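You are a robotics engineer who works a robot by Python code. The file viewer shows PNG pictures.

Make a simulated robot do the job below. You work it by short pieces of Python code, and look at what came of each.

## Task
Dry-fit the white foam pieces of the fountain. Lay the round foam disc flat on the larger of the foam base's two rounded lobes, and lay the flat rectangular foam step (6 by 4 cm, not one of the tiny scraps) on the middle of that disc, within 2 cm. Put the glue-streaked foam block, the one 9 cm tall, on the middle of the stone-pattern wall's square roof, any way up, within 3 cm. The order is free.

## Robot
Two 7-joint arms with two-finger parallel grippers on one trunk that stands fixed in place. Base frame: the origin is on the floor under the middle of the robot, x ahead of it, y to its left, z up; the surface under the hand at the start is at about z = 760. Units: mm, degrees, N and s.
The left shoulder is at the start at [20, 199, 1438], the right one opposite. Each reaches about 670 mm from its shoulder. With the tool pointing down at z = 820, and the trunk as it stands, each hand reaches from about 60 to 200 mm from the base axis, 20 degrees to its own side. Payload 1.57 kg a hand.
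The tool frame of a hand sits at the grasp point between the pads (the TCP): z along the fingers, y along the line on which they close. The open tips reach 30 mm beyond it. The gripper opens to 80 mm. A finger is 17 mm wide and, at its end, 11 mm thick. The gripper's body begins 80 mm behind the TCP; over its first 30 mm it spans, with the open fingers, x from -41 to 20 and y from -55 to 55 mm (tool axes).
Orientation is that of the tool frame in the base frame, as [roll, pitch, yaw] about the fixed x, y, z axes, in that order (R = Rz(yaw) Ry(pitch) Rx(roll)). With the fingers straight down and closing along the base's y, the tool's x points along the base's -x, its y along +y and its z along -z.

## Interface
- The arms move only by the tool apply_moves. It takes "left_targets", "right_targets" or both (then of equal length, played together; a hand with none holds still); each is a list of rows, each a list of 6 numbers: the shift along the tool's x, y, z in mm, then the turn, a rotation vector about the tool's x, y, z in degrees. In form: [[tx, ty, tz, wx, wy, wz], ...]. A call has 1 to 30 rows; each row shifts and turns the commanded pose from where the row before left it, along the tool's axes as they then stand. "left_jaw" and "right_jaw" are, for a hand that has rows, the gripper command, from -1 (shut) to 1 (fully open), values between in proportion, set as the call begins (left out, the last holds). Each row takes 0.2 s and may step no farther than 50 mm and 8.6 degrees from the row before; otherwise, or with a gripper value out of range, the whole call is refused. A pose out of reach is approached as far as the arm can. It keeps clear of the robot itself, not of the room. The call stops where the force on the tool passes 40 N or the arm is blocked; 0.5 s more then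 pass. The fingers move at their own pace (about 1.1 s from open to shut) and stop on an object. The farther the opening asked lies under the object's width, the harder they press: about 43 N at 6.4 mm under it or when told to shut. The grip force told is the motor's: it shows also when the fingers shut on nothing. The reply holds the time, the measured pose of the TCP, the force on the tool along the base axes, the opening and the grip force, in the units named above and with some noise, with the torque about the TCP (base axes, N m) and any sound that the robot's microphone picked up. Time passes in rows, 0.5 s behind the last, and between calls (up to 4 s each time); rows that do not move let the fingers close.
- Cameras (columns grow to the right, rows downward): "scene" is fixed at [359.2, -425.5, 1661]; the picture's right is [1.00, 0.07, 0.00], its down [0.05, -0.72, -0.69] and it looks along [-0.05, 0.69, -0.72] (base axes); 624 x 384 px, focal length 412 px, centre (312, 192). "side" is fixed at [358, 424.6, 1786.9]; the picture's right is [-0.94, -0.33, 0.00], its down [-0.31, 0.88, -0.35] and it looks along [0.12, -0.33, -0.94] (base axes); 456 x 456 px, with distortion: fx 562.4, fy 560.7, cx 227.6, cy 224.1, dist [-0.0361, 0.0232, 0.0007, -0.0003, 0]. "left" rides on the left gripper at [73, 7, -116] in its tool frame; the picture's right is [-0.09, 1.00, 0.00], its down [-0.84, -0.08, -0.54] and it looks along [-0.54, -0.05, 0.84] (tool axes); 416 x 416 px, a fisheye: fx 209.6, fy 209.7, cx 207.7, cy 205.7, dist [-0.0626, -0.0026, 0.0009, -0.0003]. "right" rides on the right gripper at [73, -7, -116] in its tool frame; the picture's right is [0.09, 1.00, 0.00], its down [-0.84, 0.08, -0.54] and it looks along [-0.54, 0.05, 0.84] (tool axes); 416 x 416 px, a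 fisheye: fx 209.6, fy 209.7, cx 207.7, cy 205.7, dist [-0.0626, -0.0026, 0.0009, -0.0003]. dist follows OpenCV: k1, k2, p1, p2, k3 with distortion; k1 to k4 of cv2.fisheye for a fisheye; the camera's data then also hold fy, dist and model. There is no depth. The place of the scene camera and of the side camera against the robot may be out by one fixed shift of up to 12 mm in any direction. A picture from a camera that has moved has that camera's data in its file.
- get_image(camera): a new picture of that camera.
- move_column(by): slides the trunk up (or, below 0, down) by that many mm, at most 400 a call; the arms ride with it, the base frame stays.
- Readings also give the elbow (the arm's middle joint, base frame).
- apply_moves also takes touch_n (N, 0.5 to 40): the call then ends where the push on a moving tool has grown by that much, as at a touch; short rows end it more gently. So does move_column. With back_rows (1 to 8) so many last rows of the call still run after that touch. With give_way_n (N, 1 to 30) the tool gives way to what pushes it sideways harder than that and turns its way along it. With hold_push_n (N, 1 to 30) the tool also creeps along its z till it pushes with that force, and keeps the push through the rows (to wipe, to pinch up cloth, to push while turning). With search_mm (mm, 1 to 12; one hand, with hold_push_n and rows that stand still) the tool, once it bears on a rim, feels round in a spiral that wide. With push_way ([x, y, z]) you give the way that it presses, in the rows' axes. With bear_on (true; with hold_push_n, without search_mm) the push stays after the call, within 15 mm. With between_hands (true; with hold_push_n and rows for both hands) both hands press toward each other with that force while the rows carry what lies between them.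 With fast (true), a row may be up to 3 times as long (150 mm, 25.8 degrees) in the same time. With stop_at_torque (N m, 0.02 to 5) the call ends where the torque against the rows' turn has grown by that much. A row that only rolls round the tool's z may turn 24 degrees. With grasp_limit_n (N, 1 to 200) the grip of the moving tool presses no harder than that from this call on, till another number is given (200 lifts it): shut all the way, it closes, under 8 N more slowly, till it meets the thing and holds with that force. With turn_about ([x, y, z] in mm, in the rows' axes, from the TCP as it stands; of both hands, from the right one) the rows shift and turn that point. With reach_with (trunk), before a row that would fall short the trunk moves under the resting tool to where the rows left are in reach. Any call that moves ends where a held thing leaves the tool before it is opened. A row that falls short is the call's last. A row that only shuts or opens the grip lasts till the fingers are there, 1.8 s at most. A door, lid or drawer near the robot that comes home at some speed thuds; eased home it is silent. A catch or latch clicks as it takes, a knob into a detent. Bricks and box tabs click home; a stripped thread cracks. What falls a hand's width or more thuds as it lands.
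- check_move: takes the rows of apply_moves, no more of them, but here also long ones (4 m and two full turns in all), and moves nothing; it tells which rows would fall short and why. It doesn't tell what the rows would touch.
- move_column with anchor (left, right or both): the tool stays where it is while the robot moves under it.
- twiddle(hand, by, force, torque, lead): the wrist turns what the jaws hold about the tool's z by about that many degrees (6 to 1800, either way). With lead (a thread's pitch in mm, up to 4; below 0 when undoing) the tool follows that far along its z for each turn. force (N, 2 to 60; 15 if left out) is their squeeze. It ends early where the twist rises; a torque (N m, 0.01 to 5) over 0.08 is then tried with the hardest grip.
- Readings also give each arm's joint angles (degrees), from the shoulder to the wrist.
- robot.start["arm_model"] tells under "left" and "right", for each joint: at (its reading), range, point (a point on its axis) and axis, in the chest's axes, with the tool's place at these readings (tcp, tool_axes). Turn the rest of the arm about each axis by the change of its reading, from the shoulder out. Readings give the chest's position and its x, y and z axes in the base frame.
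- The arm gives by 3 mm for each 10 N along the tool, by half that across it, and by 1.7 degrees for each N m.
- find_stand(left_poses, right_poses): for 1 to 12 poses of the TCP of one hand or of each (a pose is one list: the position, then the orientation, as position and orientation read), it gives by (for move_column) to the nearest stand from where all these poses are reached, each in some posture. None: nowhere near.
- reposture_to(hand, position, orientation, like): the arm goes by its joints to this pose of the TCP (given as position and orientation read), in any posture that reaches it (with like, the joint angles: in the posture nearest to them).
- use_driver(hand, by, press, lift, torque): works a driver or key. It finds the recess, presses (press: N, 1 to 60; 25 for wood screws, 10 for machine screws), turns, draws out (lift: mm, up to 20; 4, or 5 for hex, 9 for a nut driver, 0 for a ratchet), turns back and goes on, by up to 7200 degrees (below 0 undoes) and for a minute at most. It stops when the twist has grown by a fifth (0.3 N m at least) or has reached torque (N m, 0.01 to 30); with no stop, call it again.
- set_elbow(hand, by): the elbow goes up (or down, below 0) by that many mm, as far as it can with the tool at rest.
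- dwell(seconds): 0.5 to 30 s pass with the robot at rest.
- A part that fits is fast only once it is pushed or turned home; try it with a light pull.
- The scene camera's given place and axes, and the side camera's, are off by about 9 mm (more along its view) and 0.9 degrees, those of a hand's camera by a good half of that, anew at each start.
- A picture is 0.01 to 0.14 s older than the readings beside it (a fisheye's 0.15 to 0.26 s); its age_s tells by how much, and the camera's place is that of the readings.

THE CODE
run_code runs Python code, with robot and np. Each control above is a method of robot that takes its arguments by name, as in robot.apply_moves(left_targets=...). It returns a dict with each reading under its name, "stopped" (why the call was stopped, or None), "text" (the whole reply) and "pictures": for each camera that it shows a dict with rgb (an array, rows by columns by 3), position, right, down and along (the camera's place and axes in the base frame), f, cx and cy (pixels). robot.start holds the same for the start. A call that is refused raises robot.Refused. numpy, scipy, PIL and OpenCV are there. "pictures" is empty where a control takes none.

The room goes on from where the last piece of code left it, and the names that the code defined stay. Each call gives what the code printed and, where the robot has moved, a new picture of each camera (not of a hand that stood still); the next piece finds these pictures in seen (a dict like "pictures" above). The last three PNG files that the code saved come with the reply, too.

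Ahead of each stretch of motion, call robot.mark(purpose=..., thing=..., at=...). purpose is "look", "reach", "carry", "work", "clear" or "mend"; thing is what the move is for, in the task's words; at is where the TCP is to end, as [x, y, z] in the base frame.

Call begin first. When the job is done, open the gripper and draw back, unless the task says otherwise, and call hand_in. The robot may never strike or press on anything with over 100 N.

Request:
begin()

```text
The code runs in /workdir/runs/start0.
clock: 0.0
left_position: [266.4, 225.6, 1205.4]
left_orientation: [-180.0, -0.1, 180.0]
left_wrist_force: [0.3, 0.3, 0.0]
left_moment: [0.01, -0.03, 0.0]
left_width: 79.8
left_gripper_force: 0.1
left_joint angles: [47.9, 59.7, -46.9, 128.2, 77.2, -106.0, 59.0]
left_elbow: [134.6, 396.4, 1359.7]
right_position: [393.0, -58.7, 1293.8]
right_orientation: [179.9, 0.0, -180.0]
right_wrist_force: [-0.4, -0.4, -0.7]
right_moment: [-0.04, -0.02, 0.02]
right_width: 80.0
right_gripper_force: 0.0
right_joint angles: [92.7, 13.2, -77.9, 71.7, 88.5, -102.9, 58.5]
right_elbow: [257.5, -227.0, 1453.6]
trunk travel left (down, up): [-813.0, 427.0]
chest position: [-0.3, -0.4, 1438.2]
chest axes: [[1.0, 0.0, 0.0], [0.0, 1.0, 0.0], [0.0, 0.0, 1.0]]
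at 0 s; pictures: scene, right, left, side
```

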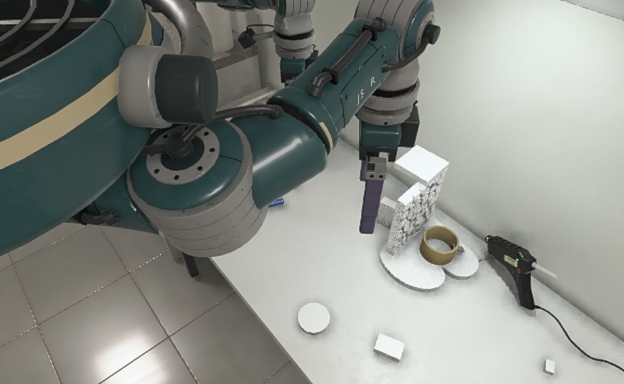

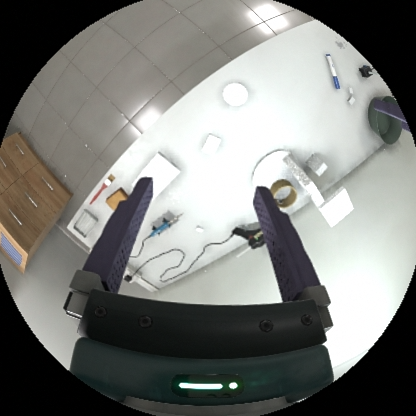

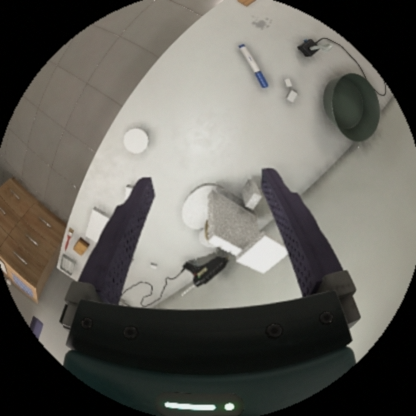

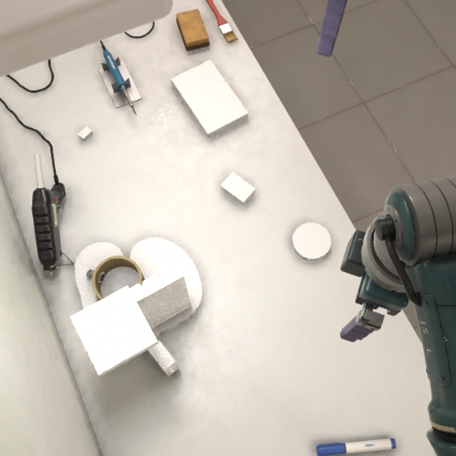

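```python
from PIL import Image
import cv2, json
S=robot.start
print(S.keys())
for k,p in S['pictures'].items():
    print(k,{a:b for a,b in p.items() if a!='rgb'})
print(S['arm_model'])
def crop(p,box,s,name):
    im=Image.fromarray(np.asarray(p['rgb'],dtype=np.uint8)).crop(box)
    im=im.resize((int(im.width*s),int(im.height*s)),Image.BICUBIC); im.save(name); return im
P0=S['pictures']
crop(P0['scene'],(280,120,520,384),4,'a.png')
crop(P0['side'],(40,150,350,400),4,'b.png')
crop(P0['right'],(180,60,380,260),5,'c.png')
```

```text
dict_keys(['stopped', 'text', 'clock', 'left_position', 'left_orientation', 'left_wrist_force', 'left_moment', 'left_width', 'left_gripper_force', 'left_joint angles', 'left_elbow', 'right_position', 'right_orientation', 'right_wrist_force', 'right_moment', 'right_width', 'right_gripper_force', 'right_joint angles', 'right_elbow', 'trunk travel left (down, up)', 'chest position', 'chest axes', 'pictures', 'arm_model'])
scene {'position': array([ 359.2, -425.5, 1661. ]), 'right': array([0.9973, 0.0734, 0.    ]), 'down': array([ 0.0532, -0.7231, -0.6887]), 'along': array([-0.0506,  0.6869, -0.725 ]), 'f': 412.4, 'cx': 312.0, 'cy': 192.0, 'age_s': 0.07}
right {'position': array([ 321.5,  -65.2, 1412.5]), 'right': array([-9.390e-02,  9.956e-01,  6.000e-04]), 'down': array([0.837 , 0.0786, 0.5415]), 'along': array([ 0.539 ,  0.0514, -0.8408]), 'f': 209.6, 'cx': 207.7, 'cy': 205.7, 'fy': 209.7, 'dist': array([-0.0626, -0.0026,  0.0009, -0.0003]), 'model': 'fisheye', 'age_s': 0.181}
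left {'position': array([ 191.6,  230.9, 1321.8]), 'right': array([ 0.0911,  0.9959, -0.001 ]), 'down': array([ 0.8367, -0.076 ,  0.5424]), 'along': array([ 0.5401, -0.0502, -0.8401]), 'f': 209.6, 'cx': 207.7, 'cy': 205.7, 'fy': 209.7, 'dist': array([-0.0626, -0.0026,  0.0009, -0.0003]), 'model': 'fisheye', 'age_s': 0.195}
side {'position': array([ 358. ,  424.6, 1786.9]), 'right': array([-0.943 , -0.3327,  0.    ]), 'down': array([-0.3118,  0.8836, -0.3494]), 'along': array([ 0.1163, -0.3295, -0.937 ]), 'f': 562.4, 'cx': 227.6, 'cy': 224.1, 'fy': 560.7, 'dist': array([-0.0361,  0.0232,  0.0007, -0.0003,  0.    ]), 'model': 'radial', 'age_s': 0.083}
{'left': {'at': [47.91, 59.66, -46.89, 128.18, 77.16, -106.02, 58.96], 'range': [[-66.0, 170.0], [-23.0, 147.0], [-147.0, 147.0], [2.0, 144.0], [-164.0, 164.0], [-115.0, 115.0], [-172.0, 172.0]], 'point': [[20.0, 137.8, 0.0], [20.0, 198.9, 0.0], [46.9, 260.9, -24.3], [133.9, 395.7, -78.8], [191.7, 349.3, -64.9], [266.1, 225.7, -23.4], [266.1, 225.7, -78.4]], 'axis': [[0.0, -1.0, 0.0], [0.6703, 0.0, 0.7421], [-0.3748, -0.8631, 0.3385], [-0.0516, -0.3452, -0.9371], [-0.4959, 0.8233, -0.2759], [-0.8566, -0.5159, 0.0001], [0.0001, 0.0001, 1.0]], 'slides': [False, False, False, False, False, False, False], 'tcp': [266.1, 225.7, -233.4], 'tool_axes': [[-1.0, -0.0003, 0.0001], [-0.0003, 1.0, -0.0001], [-0.0001, -0.0001, -1.0]]}, 'right': {'at': [92.73, 13.2, -77.86, 71.66, 88.51, -102.95, 58.53], 'range': [[-66.0, 170.0], [-23.0, 147.0], [-147.0, 147.0], [2.0, 144.0], [-164.0, 164.0], [-115.0, 115.0], [-172.0, 172.0]], 'point': [[20.0, -137.8, 0.0], [20.0, -198.9, 0.0], [89.8, -215.3, 3.3], [258.2, -228.6, 16.9], [316.5, -183.4, 32.0], [392.8, -58.5, 65.7], [392.8, -58.5, 10.7]], 'axis': [[0.0, -1.0, 0.0], [0.0476, 0.0, -0.9989], [0.9725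, -0.2283, 0.0464], [-0.0945, -0.2047, 0.9743], [0.5082, 0.8316, 0.224], [0.8533, -0.5214, -0.0001], [-0.0001, 0.0, -1.0]], 'slides': [False, False, False, False, False, False, False], 'tcp': [392.8, -58.5, -144.3], 'tool_axes': [[-1.0, -0.0007, 0.0001], [-0.0007, 1.0, 0.0], [-0.0001, 0.0, -1.0]]}}
at 0 s; pictures: a.png, b.png, c.png
```

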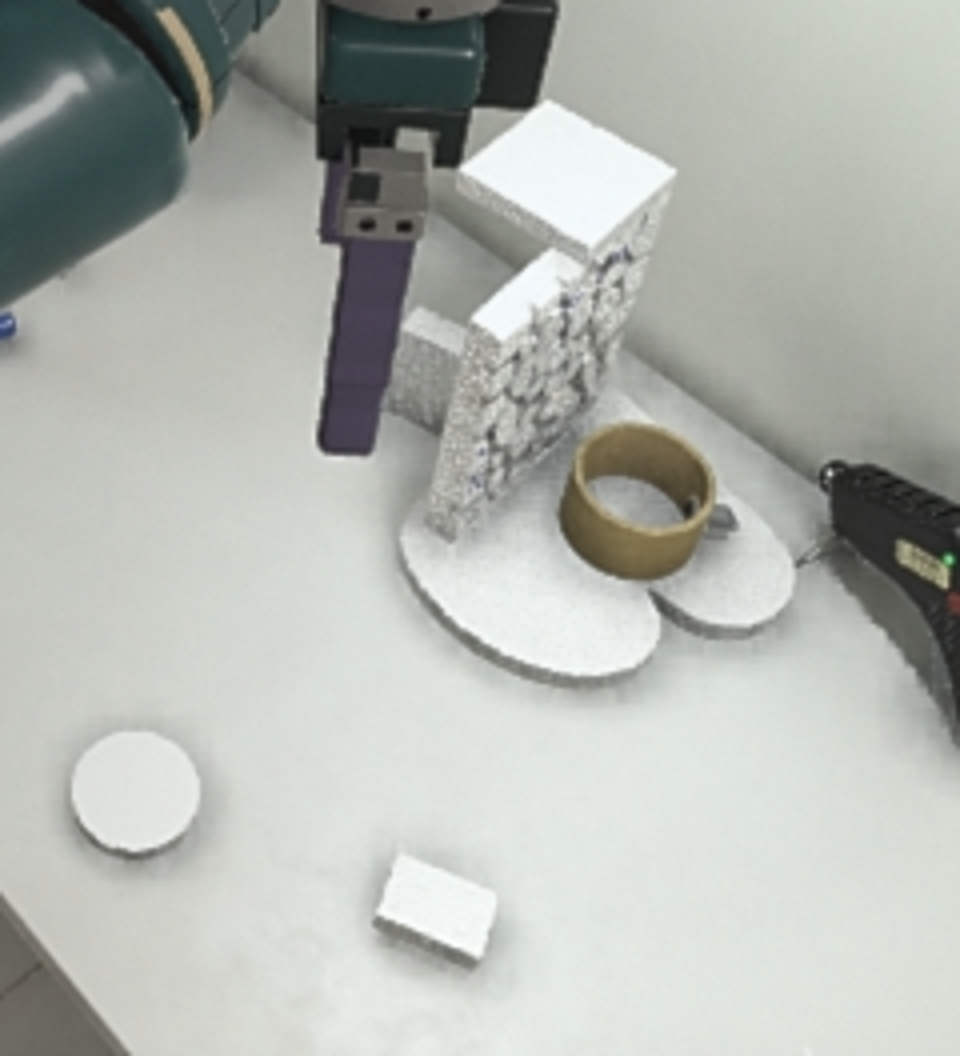

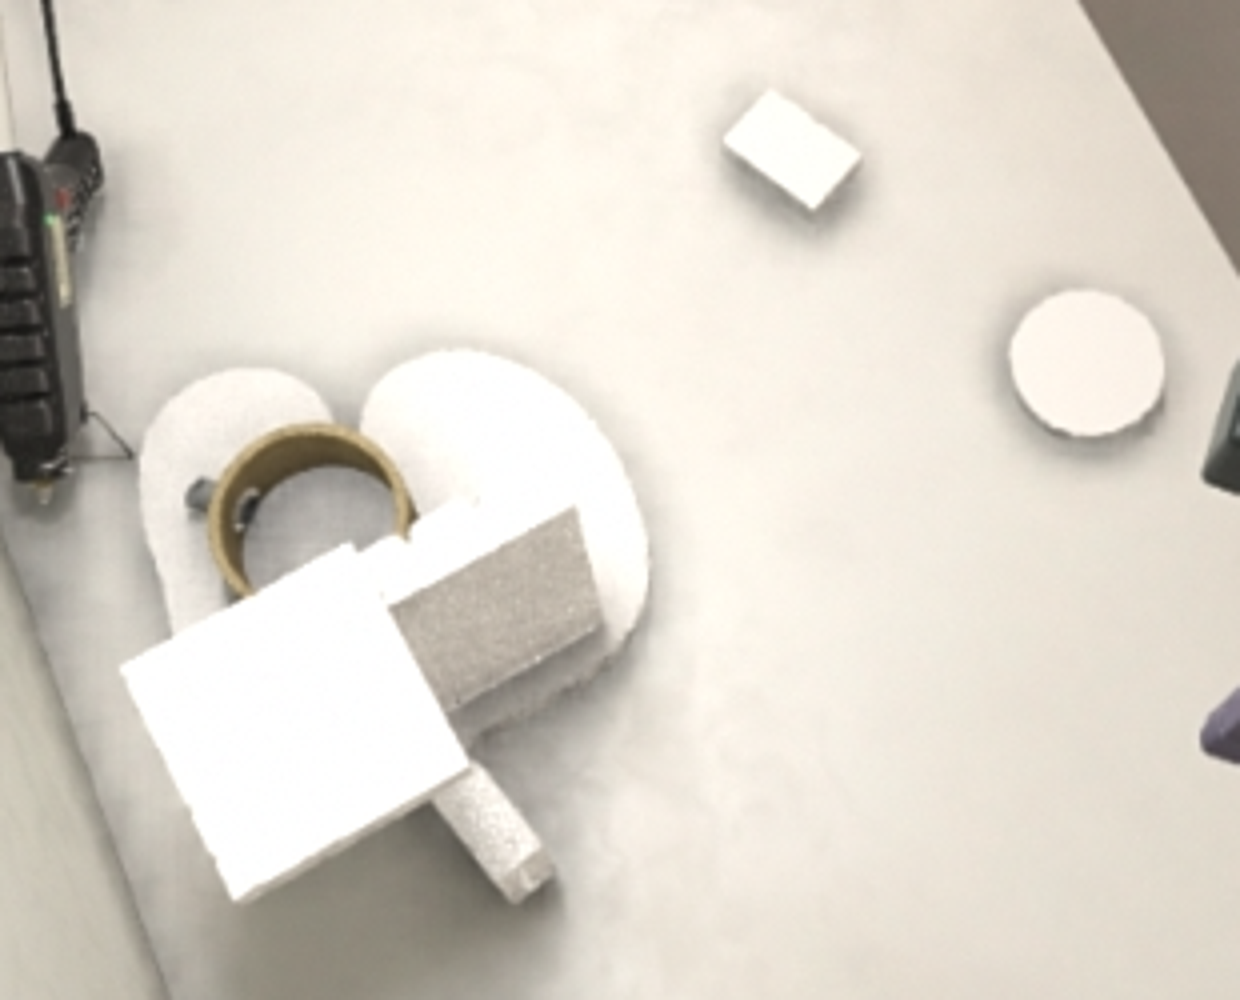

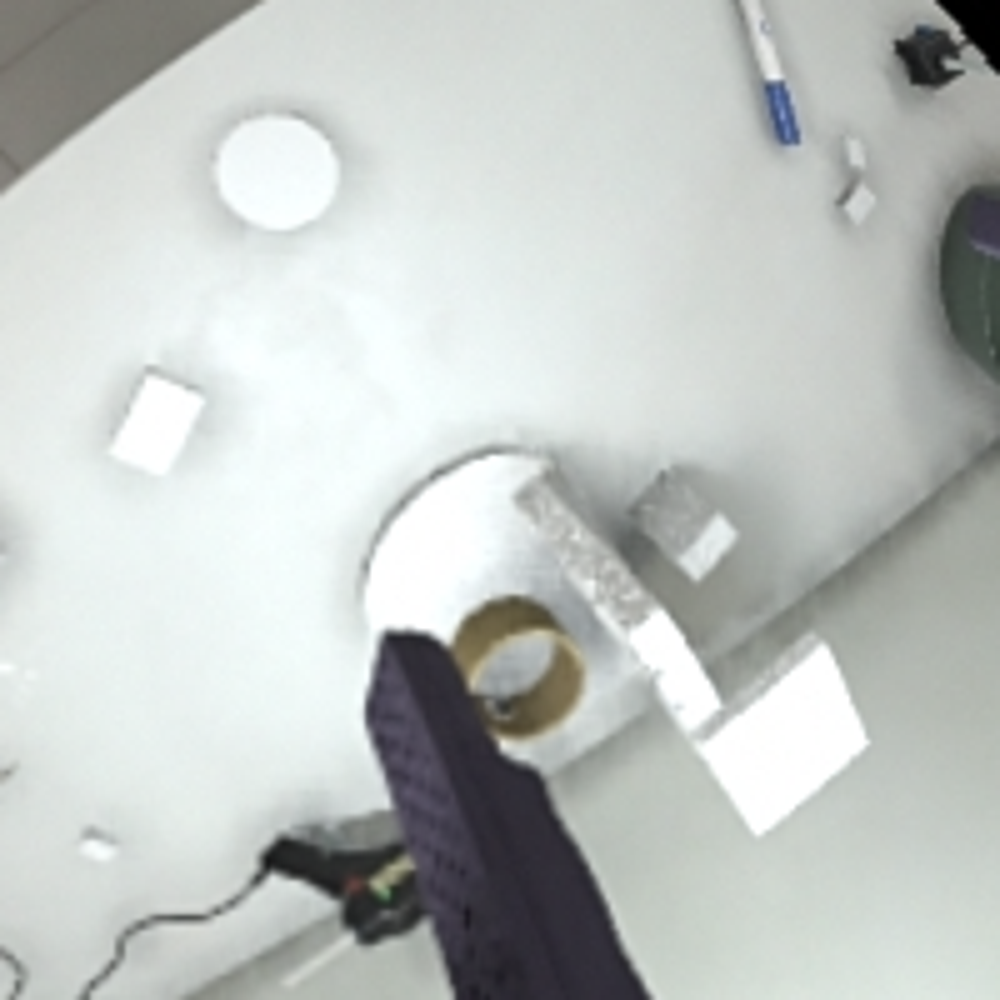

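```python
def grab(cam,n=6):
    ims=[]
    for i in range(n):
        r=robot.get_image(camera=cam); p=r['pictures'][cam]; ims.append(np.asarray(p['rgb'],float))
    p=dict(p); p['rgb']=np.clip(np.mean(ims,0),0,255).round().astype(np.uint8); return p
A={c:grab(c) for c in ['scene','side','left','right']}
crop(A['left'],(160,150,310,300),7,'a.png')
crop(A['scene'],(360,135,490,300),7,'b.png')
crop(A['side'],(60,225,220,390),7,'c.png')
```

```text
at 0 s; pictures: a.png, b.png, c.png
```

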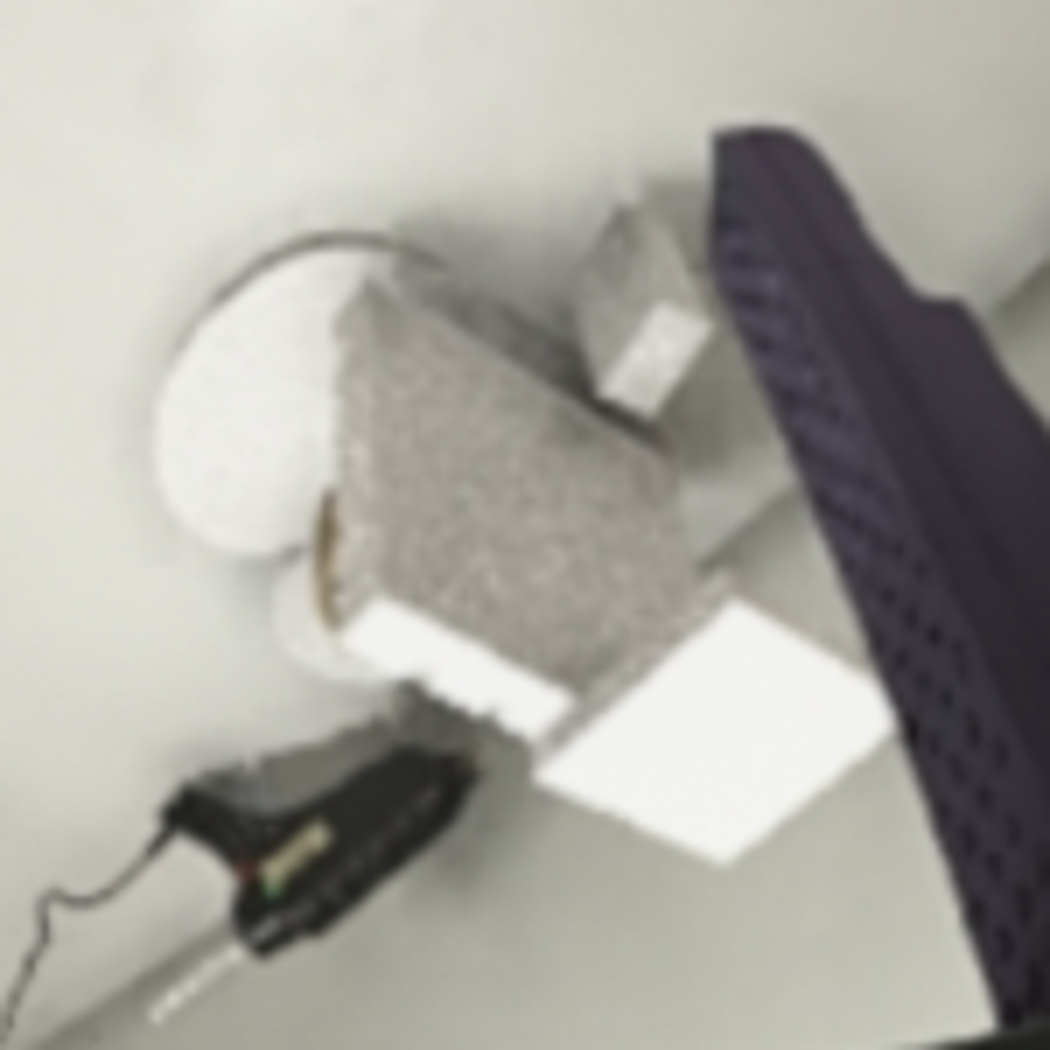

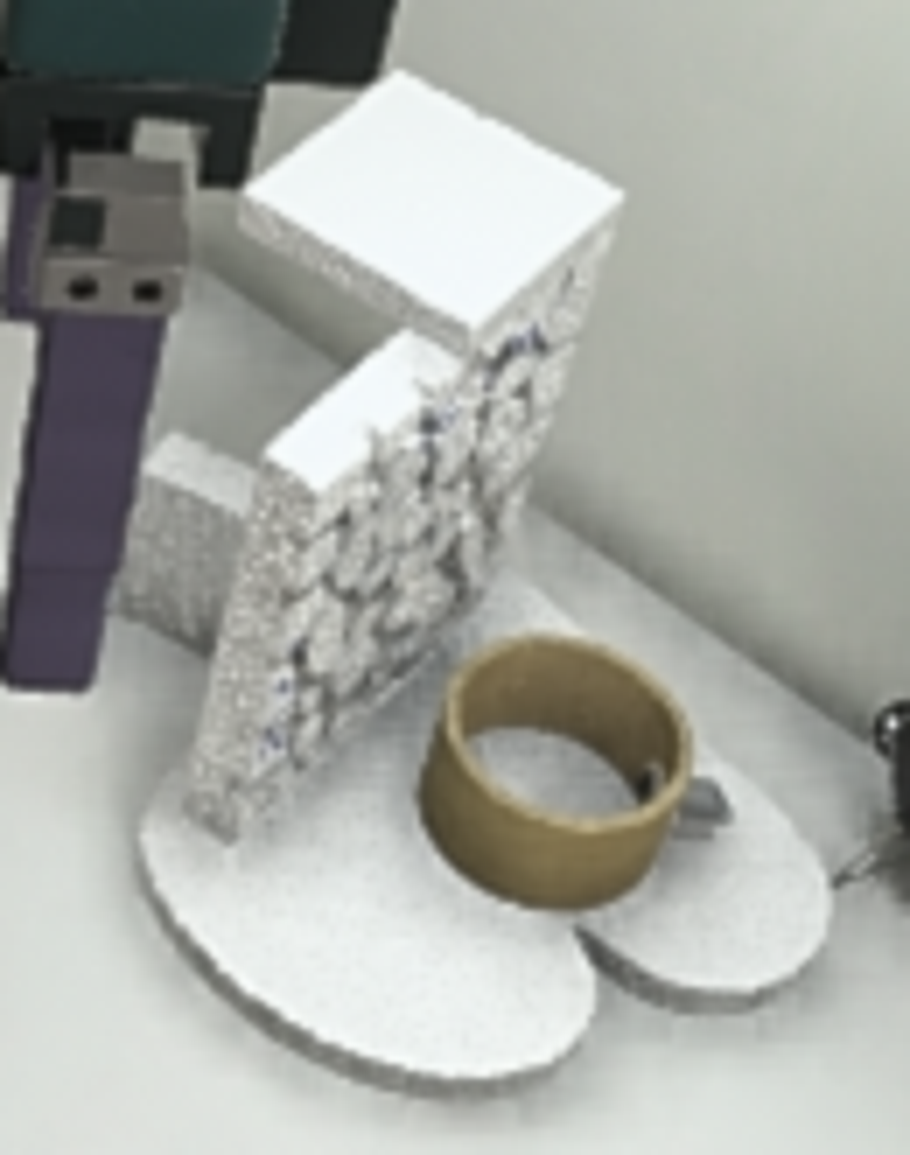

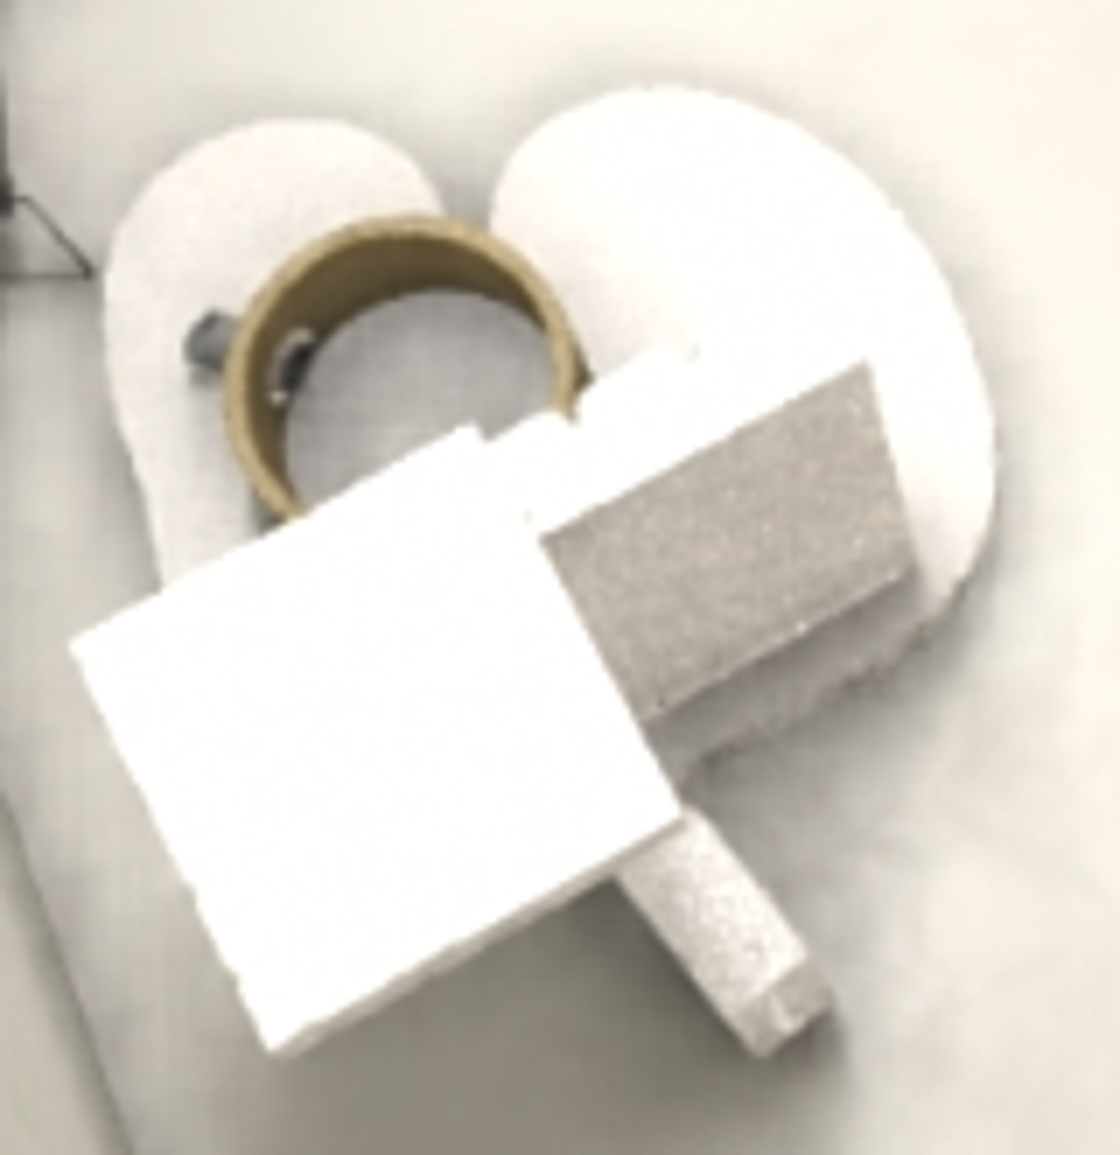

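```python
crop(A['right'],(240,135,370,240),9,'a.png')
crop(A['left'],(80,30,320,280),4.5,'b.png')
crop(A['scene'],(260,180,624,384),3.3,'c.png')
```

```text
at 0 s; pictures: a.png, b.png, c.png
```

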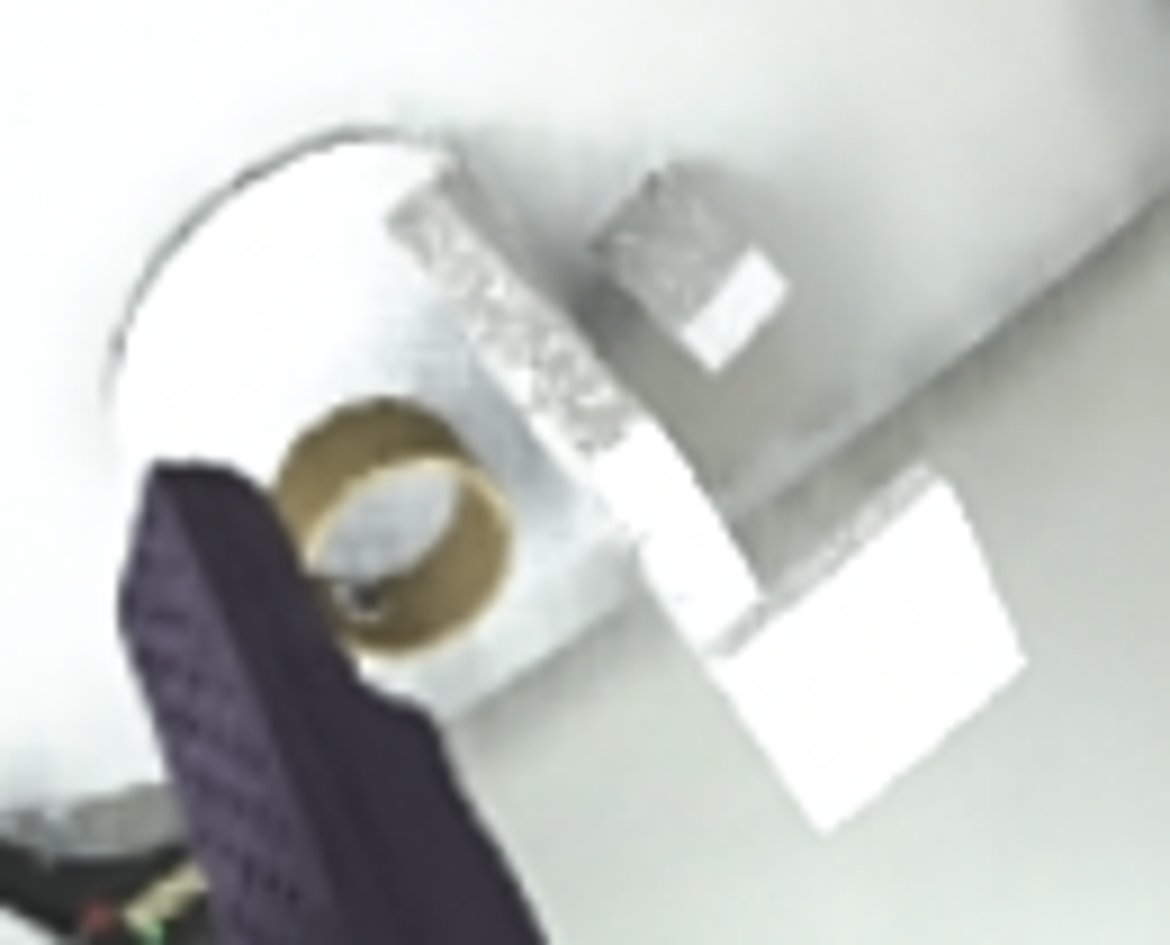

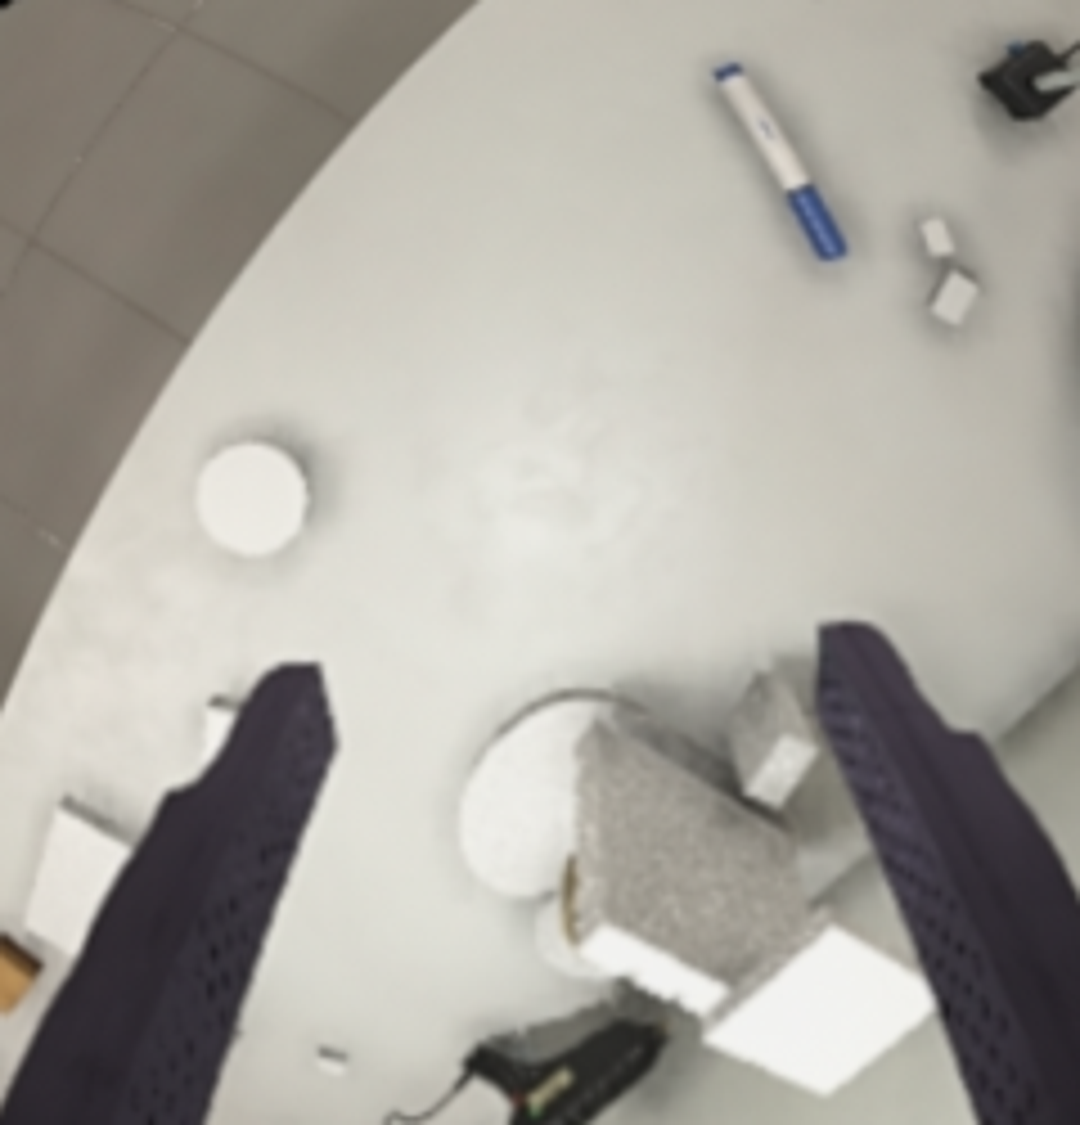

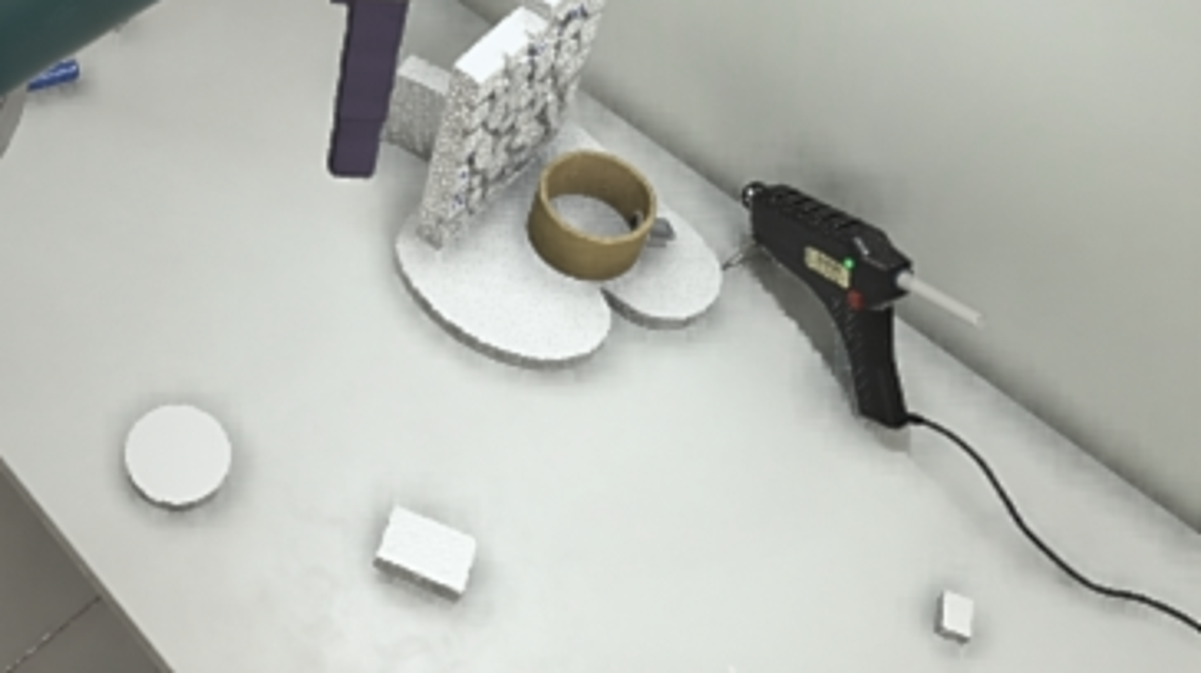

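```python
crop(A['side'],(20,0,350,280),3.6,'a.png')
crop(A['right'],(90,40,370,280),4.2,'b.png')
crop(A['side'],(280,400,420,456),6,'c.png')
```

```text
at 0 s; pictures: a.png, b.png, c.png
```

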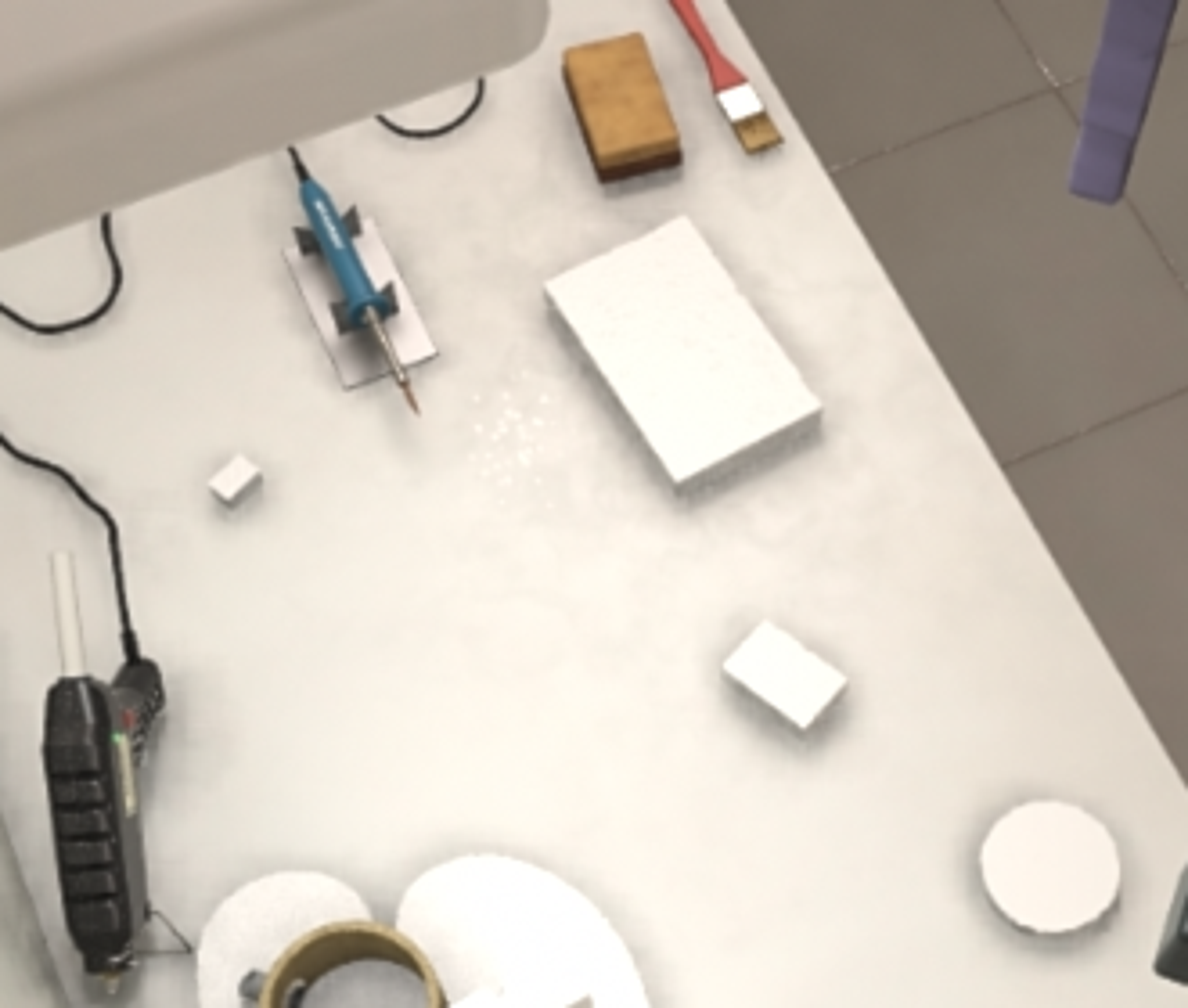

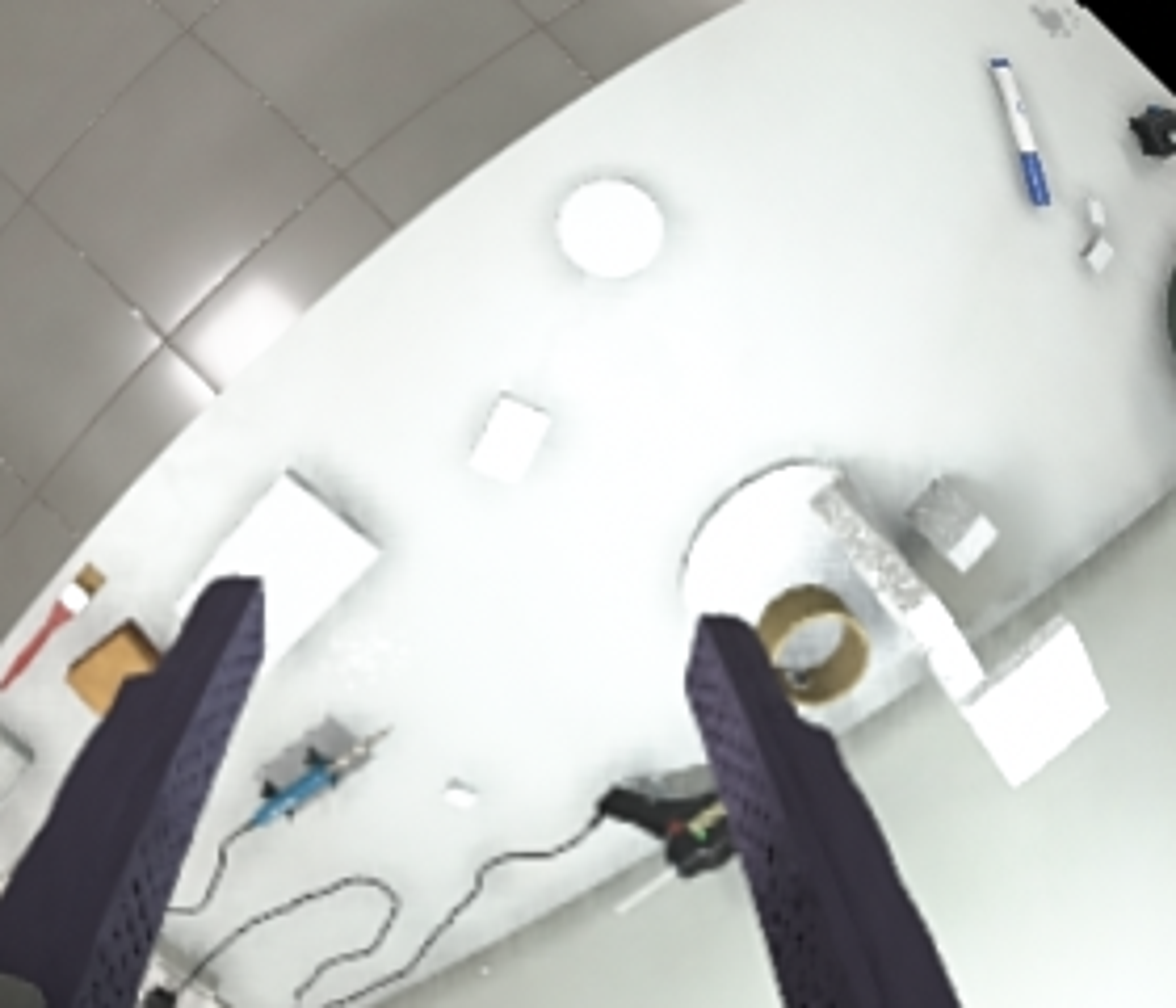

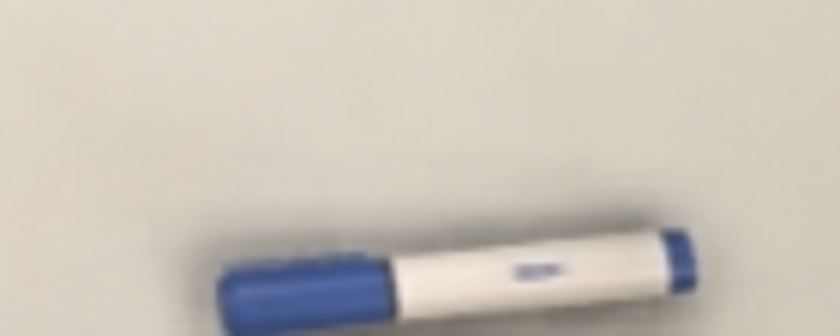

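```python
from scipy.spatial.transform import Rotation as Rot
from scipy.optimize import least_squares
np.set_printoptions(precision=1,suppress=True,linewidth=150)
def camRT(p,corr=None):
    R=np.array([p['right'],p['down'],p['along']],float).T
    U,_,Vt=np.linalg.svd(R); R=U@Vt
    t=np.array(p['position'],float)
    if corr is not None:
        t=t+R@corr[:3]; R=R@Rot.from_rotvec(np.radians(corr[3:])).as_matrix()
    return R,t
def proj(p,X,corr=None):
    R,t=camRT(p,corr); X=np.atleast_2d(X); c=(X-t)@R
    fx=p['f']; fy=p.get('fy',fx); m=p.get('model')
    if m=='fisheye':
        r=np.hypot(c[:,0],c[:,1]); th=np.arctan2(r,c[:,2]); k=p['dist']
        td=th*(1+k[0]*th**2+k[1]*th**4+k[2]*th**6+k[3]*th**8); s=td/np.maximum(r,1e-9)
        x=c[:,0]*s;y=c[:,1]*s
    else:
        x=c[:,0]/c[:,2];y=c[:,1]/c[:,2]
        if m=='radial':
            k1,k2,p1,p2,k3=p['dist']; r2=x*x+y*y; d=1+k1*r2+k2*r2**2+k3*r2**3
            x,y=x*d+2*p1*x*y+p2*(r2+2*x*x), y*d+p1*(r2+2*y*y)+2*p2*x*y
    return np.c_[fx*x+p['cx'],fy*y+p['cy']]
def ray(p,uv,corr=None):
    R,t=camRT(p,corr); uv=np.atleast_2d(np.array(uv,float))
    fx=p['f']; fy=p.get('fy',fx); m=p.get('model')
    x=(uv[:,0]-p['cx'])/fx; y=(uv[:,1]-p['cy'])/fy
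    if m=='fisheye':
        td=np.hypot(x,y); th=td.copy(); k=p['dist']
        for i in range(40): th=td/(1+k[0]*th**2+k[1]*th**4+k[2]*th**6+k[3]*th**8)
        s=np.sin(th)/np.maximum(td,1e-9); d=np.c_[x*s,y*s,np.cos(th)]
    else:
        if m=='radial':
            K=np.array([[fx,0,p['cx']],[0,fy,p['cy']],[0,0,1]])
            q=cv2.undistortPoints(uv.reshape(-1,1,2),K,np.array(p['dist'])).reshape(-1,2); x,y=q.T
        d=np.c_[x,y,np.ones_like(x)]; d/=np.linalg.norm(d,axis=1)[:,None]
    return t,d@R.T
def onz(p,uv,z,corr=None):
    t,d=ray(p,uv,corr); return t+d*((z-t[2])/d[:,2])[:,None]
OBS=[]  # (name, pic, camname, uv, sigma)
OFF=0.0
def add(p,cam,o,s,sig=0.6,**pts):
    for n,(U,V) in pts.items(): OBS.append((n,p,cam,np.array([o[0]+U/s-OFF,o[1]+V/s-OFF]),sig))
add(A['scene'],'scene',(360,135),7,R1=(243,195),R2=(400,68),R3=(625,194),R4=(472,327),W1=(265,455),W2=(315,494),WB1=(183,808),WB2=(228,843),B1=(143,467),B2=(176,432),notch=(577,925))
add(A['side'],'side',(60,225),7,R4=(472,425),R3=(68,645),R2=(272,1047),R1=(683,812),W1=(868,360),WB1=(916,572),B1=(809,958),B2=(745,1003))
add(A['left'],'left',(160,150),7,R4=(533,778),R1=(735,597),R3=(724,867),W1=(376,596),W2=(338,640),WB1=(370,282),B1=(661,302),B2=(712,326),B3=(650,420),B4=(600,393))
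add(A['right'],'right',(240,135),9,R4=(715,665),R1=(946,480),R2=(1027,661),R3=(826,835),W1=(643,415),W2=(592,462),WB1=(440,170),WB2=(386,222),B1=(753,248),B2=(790,289),B3=(716,374),B4=(681,331))
OBS=[o for o in OBS if o[0]!='notch']
add(A['scene'],'scene',(260,180),3.3,D=(178,454),S1=(395,505),S2=(476,540),S3=(461,593),S4=(376,555),led=(849,264),red=(854,300),stick=(982,321),scrap=(957,612),cap=(78,69))
add(A['side'],'side',(20,0),3.6,D=(1050,866),S1=(804,728),S2=(723,667),S3=(766,621),S4=(848,681),led=(118,738),red=(129,719),stick=(62,552),scrap=(235,478),L1=(821,408),L2=(677,483),tip=(418,413),fer=(740,102))
add(A['right'],'right',(90,40),4.2,D=(610,229),S1=(550,416),S2=(515,486),S3=(470,464),S4=(503,396),led=(699,837),red=(676,828),stick=(616,911),scrap=(461,797),L1=(287,475),L2=(380,552),tip=(391,729),fer=(73,599),cap=(1041,204),capm=(1029,153),pend=(999,61),sc1=(1096,213),sc2=(1099,256))
add(A['left'],'left',(80,30),4.5,D=(251,499),cap=(835,256),capm=(799,187),pend=(726,67),sc1=(937,238),sc2=(954,299),scrap=(332,1065),S4=(209,706),L1=(60,806))
add(A['left'],'left',(160,150),7,led=(271,888),red=(246,870),stick=(152,1020))
add(A['side'],'side',(280,400),6,cap=(220,302),capm=(394,288),pend=(694,260))
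CAMS=['scene','side','left','right']
def tri(obs,C=None):
    M=np.zeros((3,3));b=np.zeros(3)
    for o in obs:
        t,d=ray(o[1],o[3],None if C is None else C[o[2]]); d=d[0]; Q=np.eye(3)-np.outer(d,d); M+=Q; b+=Q@t
    return np.linalg.solve(M,b)
EXTRA=[]
def BA(verbose=True):
    global C,PT
    names=sorted({o[0] for o in OBS if sum(q[0]==o[0] for q in OBS)>1})
    X0=np.array([tri([o for o in OBS if o[0]==n]) for n in names])
    groups={}
    for o in OBS:
        if o[0] in names: groups.setdefault(id(o[1]),[]).append(o)
    def un(x): return {c:x[6*i:6*i+6] for i,c in enumerate(CAMS)},dict(zip(names,x[24:].reshape(-1,3)))
    def res(x):
        C,P=un(x); r=[]
        for g in groups.values():
            uv=proj(g[0][1],np.array([P[o[0]] for o in g]),C[g[0][2]])
            r+=list(((uv-np.array([o[3] for o in g]))/np.array([o[4] for o in g])[:,None]).ravel())
        for c in CAMS:
            s=np.array([7,7,10,.6,.6,.6]) if c in('scene','side') else np.array([3,3,4,.35,.35,.35])
            r+=list(C[c]/s)
        for f in EXTRA: r+=list(f(C,P))
        return np.array(r)
    sol=least_squares(res,np.r_[np.zeros(24),X0.ravel()],loss='soft_l1',f_scale=2)
    C,PT=un(sol.x)
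    if verbose:
        for c in CAMS: print(c,np.round(C[c],2).tolist())
        for n in names: print(n,PT[n],[ (o[2][:2],round(float(np.linalg.norm(proj(o[1],PT[n],C[o[2]])[0]-o[3])),1)) for o in OBS if o[0]==n])
def lev(C,P):
    r=[]
    for g in (['R1','R2','R3','R4'],['S1','S2','S3','S4'],['B1','B2','B3','B4']):
        z=np.array([P[n][2] for n in g]); r+=list((z-z.mean())/0.7)
    return r
EXTRA=[lev]
BA()
```

```text
scene [-4.3, -3.2, -7.4, 0.13, -0.53, -0.46]
side [1.33, -11.56, -6.34, 0.61, 0.34, -0.4]
left [0.97, 1.6, 8.26, -0.4, 0.07, -0.27]
right [1.0, -2.29, -2.45, 0.66, -0.02, 0.25]
B1 [473.2 328.8 851.4] [('sc', 0.2), ('si', 0.5), ('le', 0.4), ('ri', 0.6)]
B2 [484.3 345.7 852. ] [('sc', 0.8), ('si', 0.9), ('le', 1.0), ('ri', 0.6)]
B3 [524.3 325.6 851.8] [('le', 0.2), ('ri', 0.2)]
B4 [510.1 305.1 851.7] [('le', 0.2), ('ri', 0.2)]
D [320.4  19.8 775.2] [('sc', 0.1), ('si', 0.1), ('ri', 0.3), ('le', 0.1)]
L1 [ 527.1 -203.   783.3] [('si', 0.2), ('ri', 0.4), ('le', 0.4)]
L2 [ 588.2 -127.8  783.5] [('si', 0.0), ('ri', 0.0)]
R1 [490.1 324.7 997.2] [('sc', 0.4), ('si', 0.3), ('le', 0.5), ('ri', 0.3)]
R2 [549.3 395.3 997.5] [('sc', 0.3), ('si', 0.2), ('ri', 0.6)]
R3 [621.8 335.7 997.4] [('sc', 0.3), ('si', 0.1), ('le', 0.4), ('ri', 0.5)]
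R4 [562.3 264.4 997.1] [('sc', 0.3), ('si', 0.3), ('le', 0.1), ('ri', 1.1)]
S1 [469.8  -8.3 781.8] [('sc', 0.2), ('si', 0.2), ('ri', 0.4)]
S2 [524.1 -28.  781.8] [('sc', 0.4), ('si', 0.1), ('ri', 0.6)]
S3 [511.4 -63.5 781.6] [('sc', 0.2), ('si', 0.2), ('ri', 0.1)]
S4 [456.6 -43.6 781.7] [('sc', 0.1), ('si', 0.1), ('ri', 0.1), ('le', 0.3)]
W1 [493.5 218.4 978.1] [('sc', 0.5), ('si', 0.6), ('le', 0.4), ('ri', 0.5)]
W2 [510.  204.2 978.5] [('sc', 0.4), ('le', 0.4), ('ri', 0.1)]
WB1 [492.  220.9 782.2] [('sc', 0.6), ('si', 0.2), ('le', 0.8), ('ri', 1.9)]
WB2 [509.8 207.  780.4] [('sc', 0.1), ('ri', 0.2)]
cap [202.2 379.3 772.7] [('sc', 0.4), ('ri', 0.2), ('le', 0.4), ('si', 0.5)]
capm [158.2 359.5 775.8] [('ri', 0.2), ('le', 0.1), ('si', 0.1)]
fer [ 650.  -405.9  772.6] [('si', 0.2), ('ri', 0.3)]
led [777.6 150.3 874.4] [('sc', 0.3), ('si', 0.1), ('ri', 0.2), ('le', 0.6)]
pend [ 79.5 324.  775. ] [('ri', 0.5), ('le', 0.2), ('si', 0.3)]
red [784.5 134.2 856. ] [('sc', 0.4), ('si', 0.4), ('ri', 0.1), ('le', 0.3)]
sc1 [185. 443. 775.] [('ri', 0.0), ('le', 0.0)]
sc2 [224.  453.  774.6] [('ri', 0.2), ('le', 0.1)]
scrap [830.1 -47.6 777.1] [('sc', 0.1), ('si', 0.2), ('ri', 0.3), ('le', 0.2)]
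stick [828.1  82.6 917.4] [('sc', 0.1), ('si', 0.1), ('ri', 0.5), ('le', 0.6)]
tip [ 739.7 -111.5  801.1] [('si', 0.3), ('ri', 0.5)]
at 0 s; pictures: none, as the robot has not moved
```

```python
from PIL import ImageDraw
def ortho(p,cam,x0,x1,y0,y1,z,s=3,grid=20,gain=None):
    xs=np.arange(x0,x1,1/s); ys=np.arange(y1,y0,-1/s); X,Y=np.meshgrid(xs,ys)
    uv=proj(p,np.c_[X.ravel(),Y.ravel(),np.full(X.size,z)],C[cam])-0.5+OFF
    im=cv2.remap(np.asarray(p['rgb'],np.uint8),uv[:,0].reshape(X.shape).astype('f'),uv[:,1].reshape(X.shape).astype('f'),cv2.INTER_CUBIC)
    if gain: im=np.clip((im.astype(float)-gain)*255/(255-gain),0,255).astype(np.uint8)
    im=Image.fromarray(im); d=ImageDraw.Draw(im)
    if grid:
        for x in range(int(np.ceil(x0/grid))*grid,int(x1),grid):
            for y in range(int(np.ceil(y0/grid))*grid,int(y1),grid):
                u,v=(x-x0)*s,(y1-y)*s; d.line([u-3,v,u+3,v],fill='red'); d.line([u,v-3,u,v+3],fill='red')
            d.text(((x-x0)*s-8,2),str(x),fill='blue')
        for y in range(int(np.ceil(y0/grid))*grid,int(y1),grid): d.text((2,(y1-y)*s-5),str(y),fill='blue')
    return im
ortho(A['scene'],'scene',440,760,70,380,780,3.2).save('a.png')
ortho(A['side'],'side',440,760,70,380,780,3.2).save('b.png')
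def hcat(ims,name=None):
    W=sum(i.width for i in ims);H=max(i.height for i in ims); o=Image.new('RGB',(W,H));x=0
    for i in ims:o.paste(i,(x,0));x+=i.width
    if name:o.save(name)
    return o
hcat([ortho(A[c],c,265,375,-35,75,775,4.5,10,gain=100) for c in ['scene','side','right']],'c.png')
```

```text
at 0 s; pictures: a.png, b.png, c.png
```

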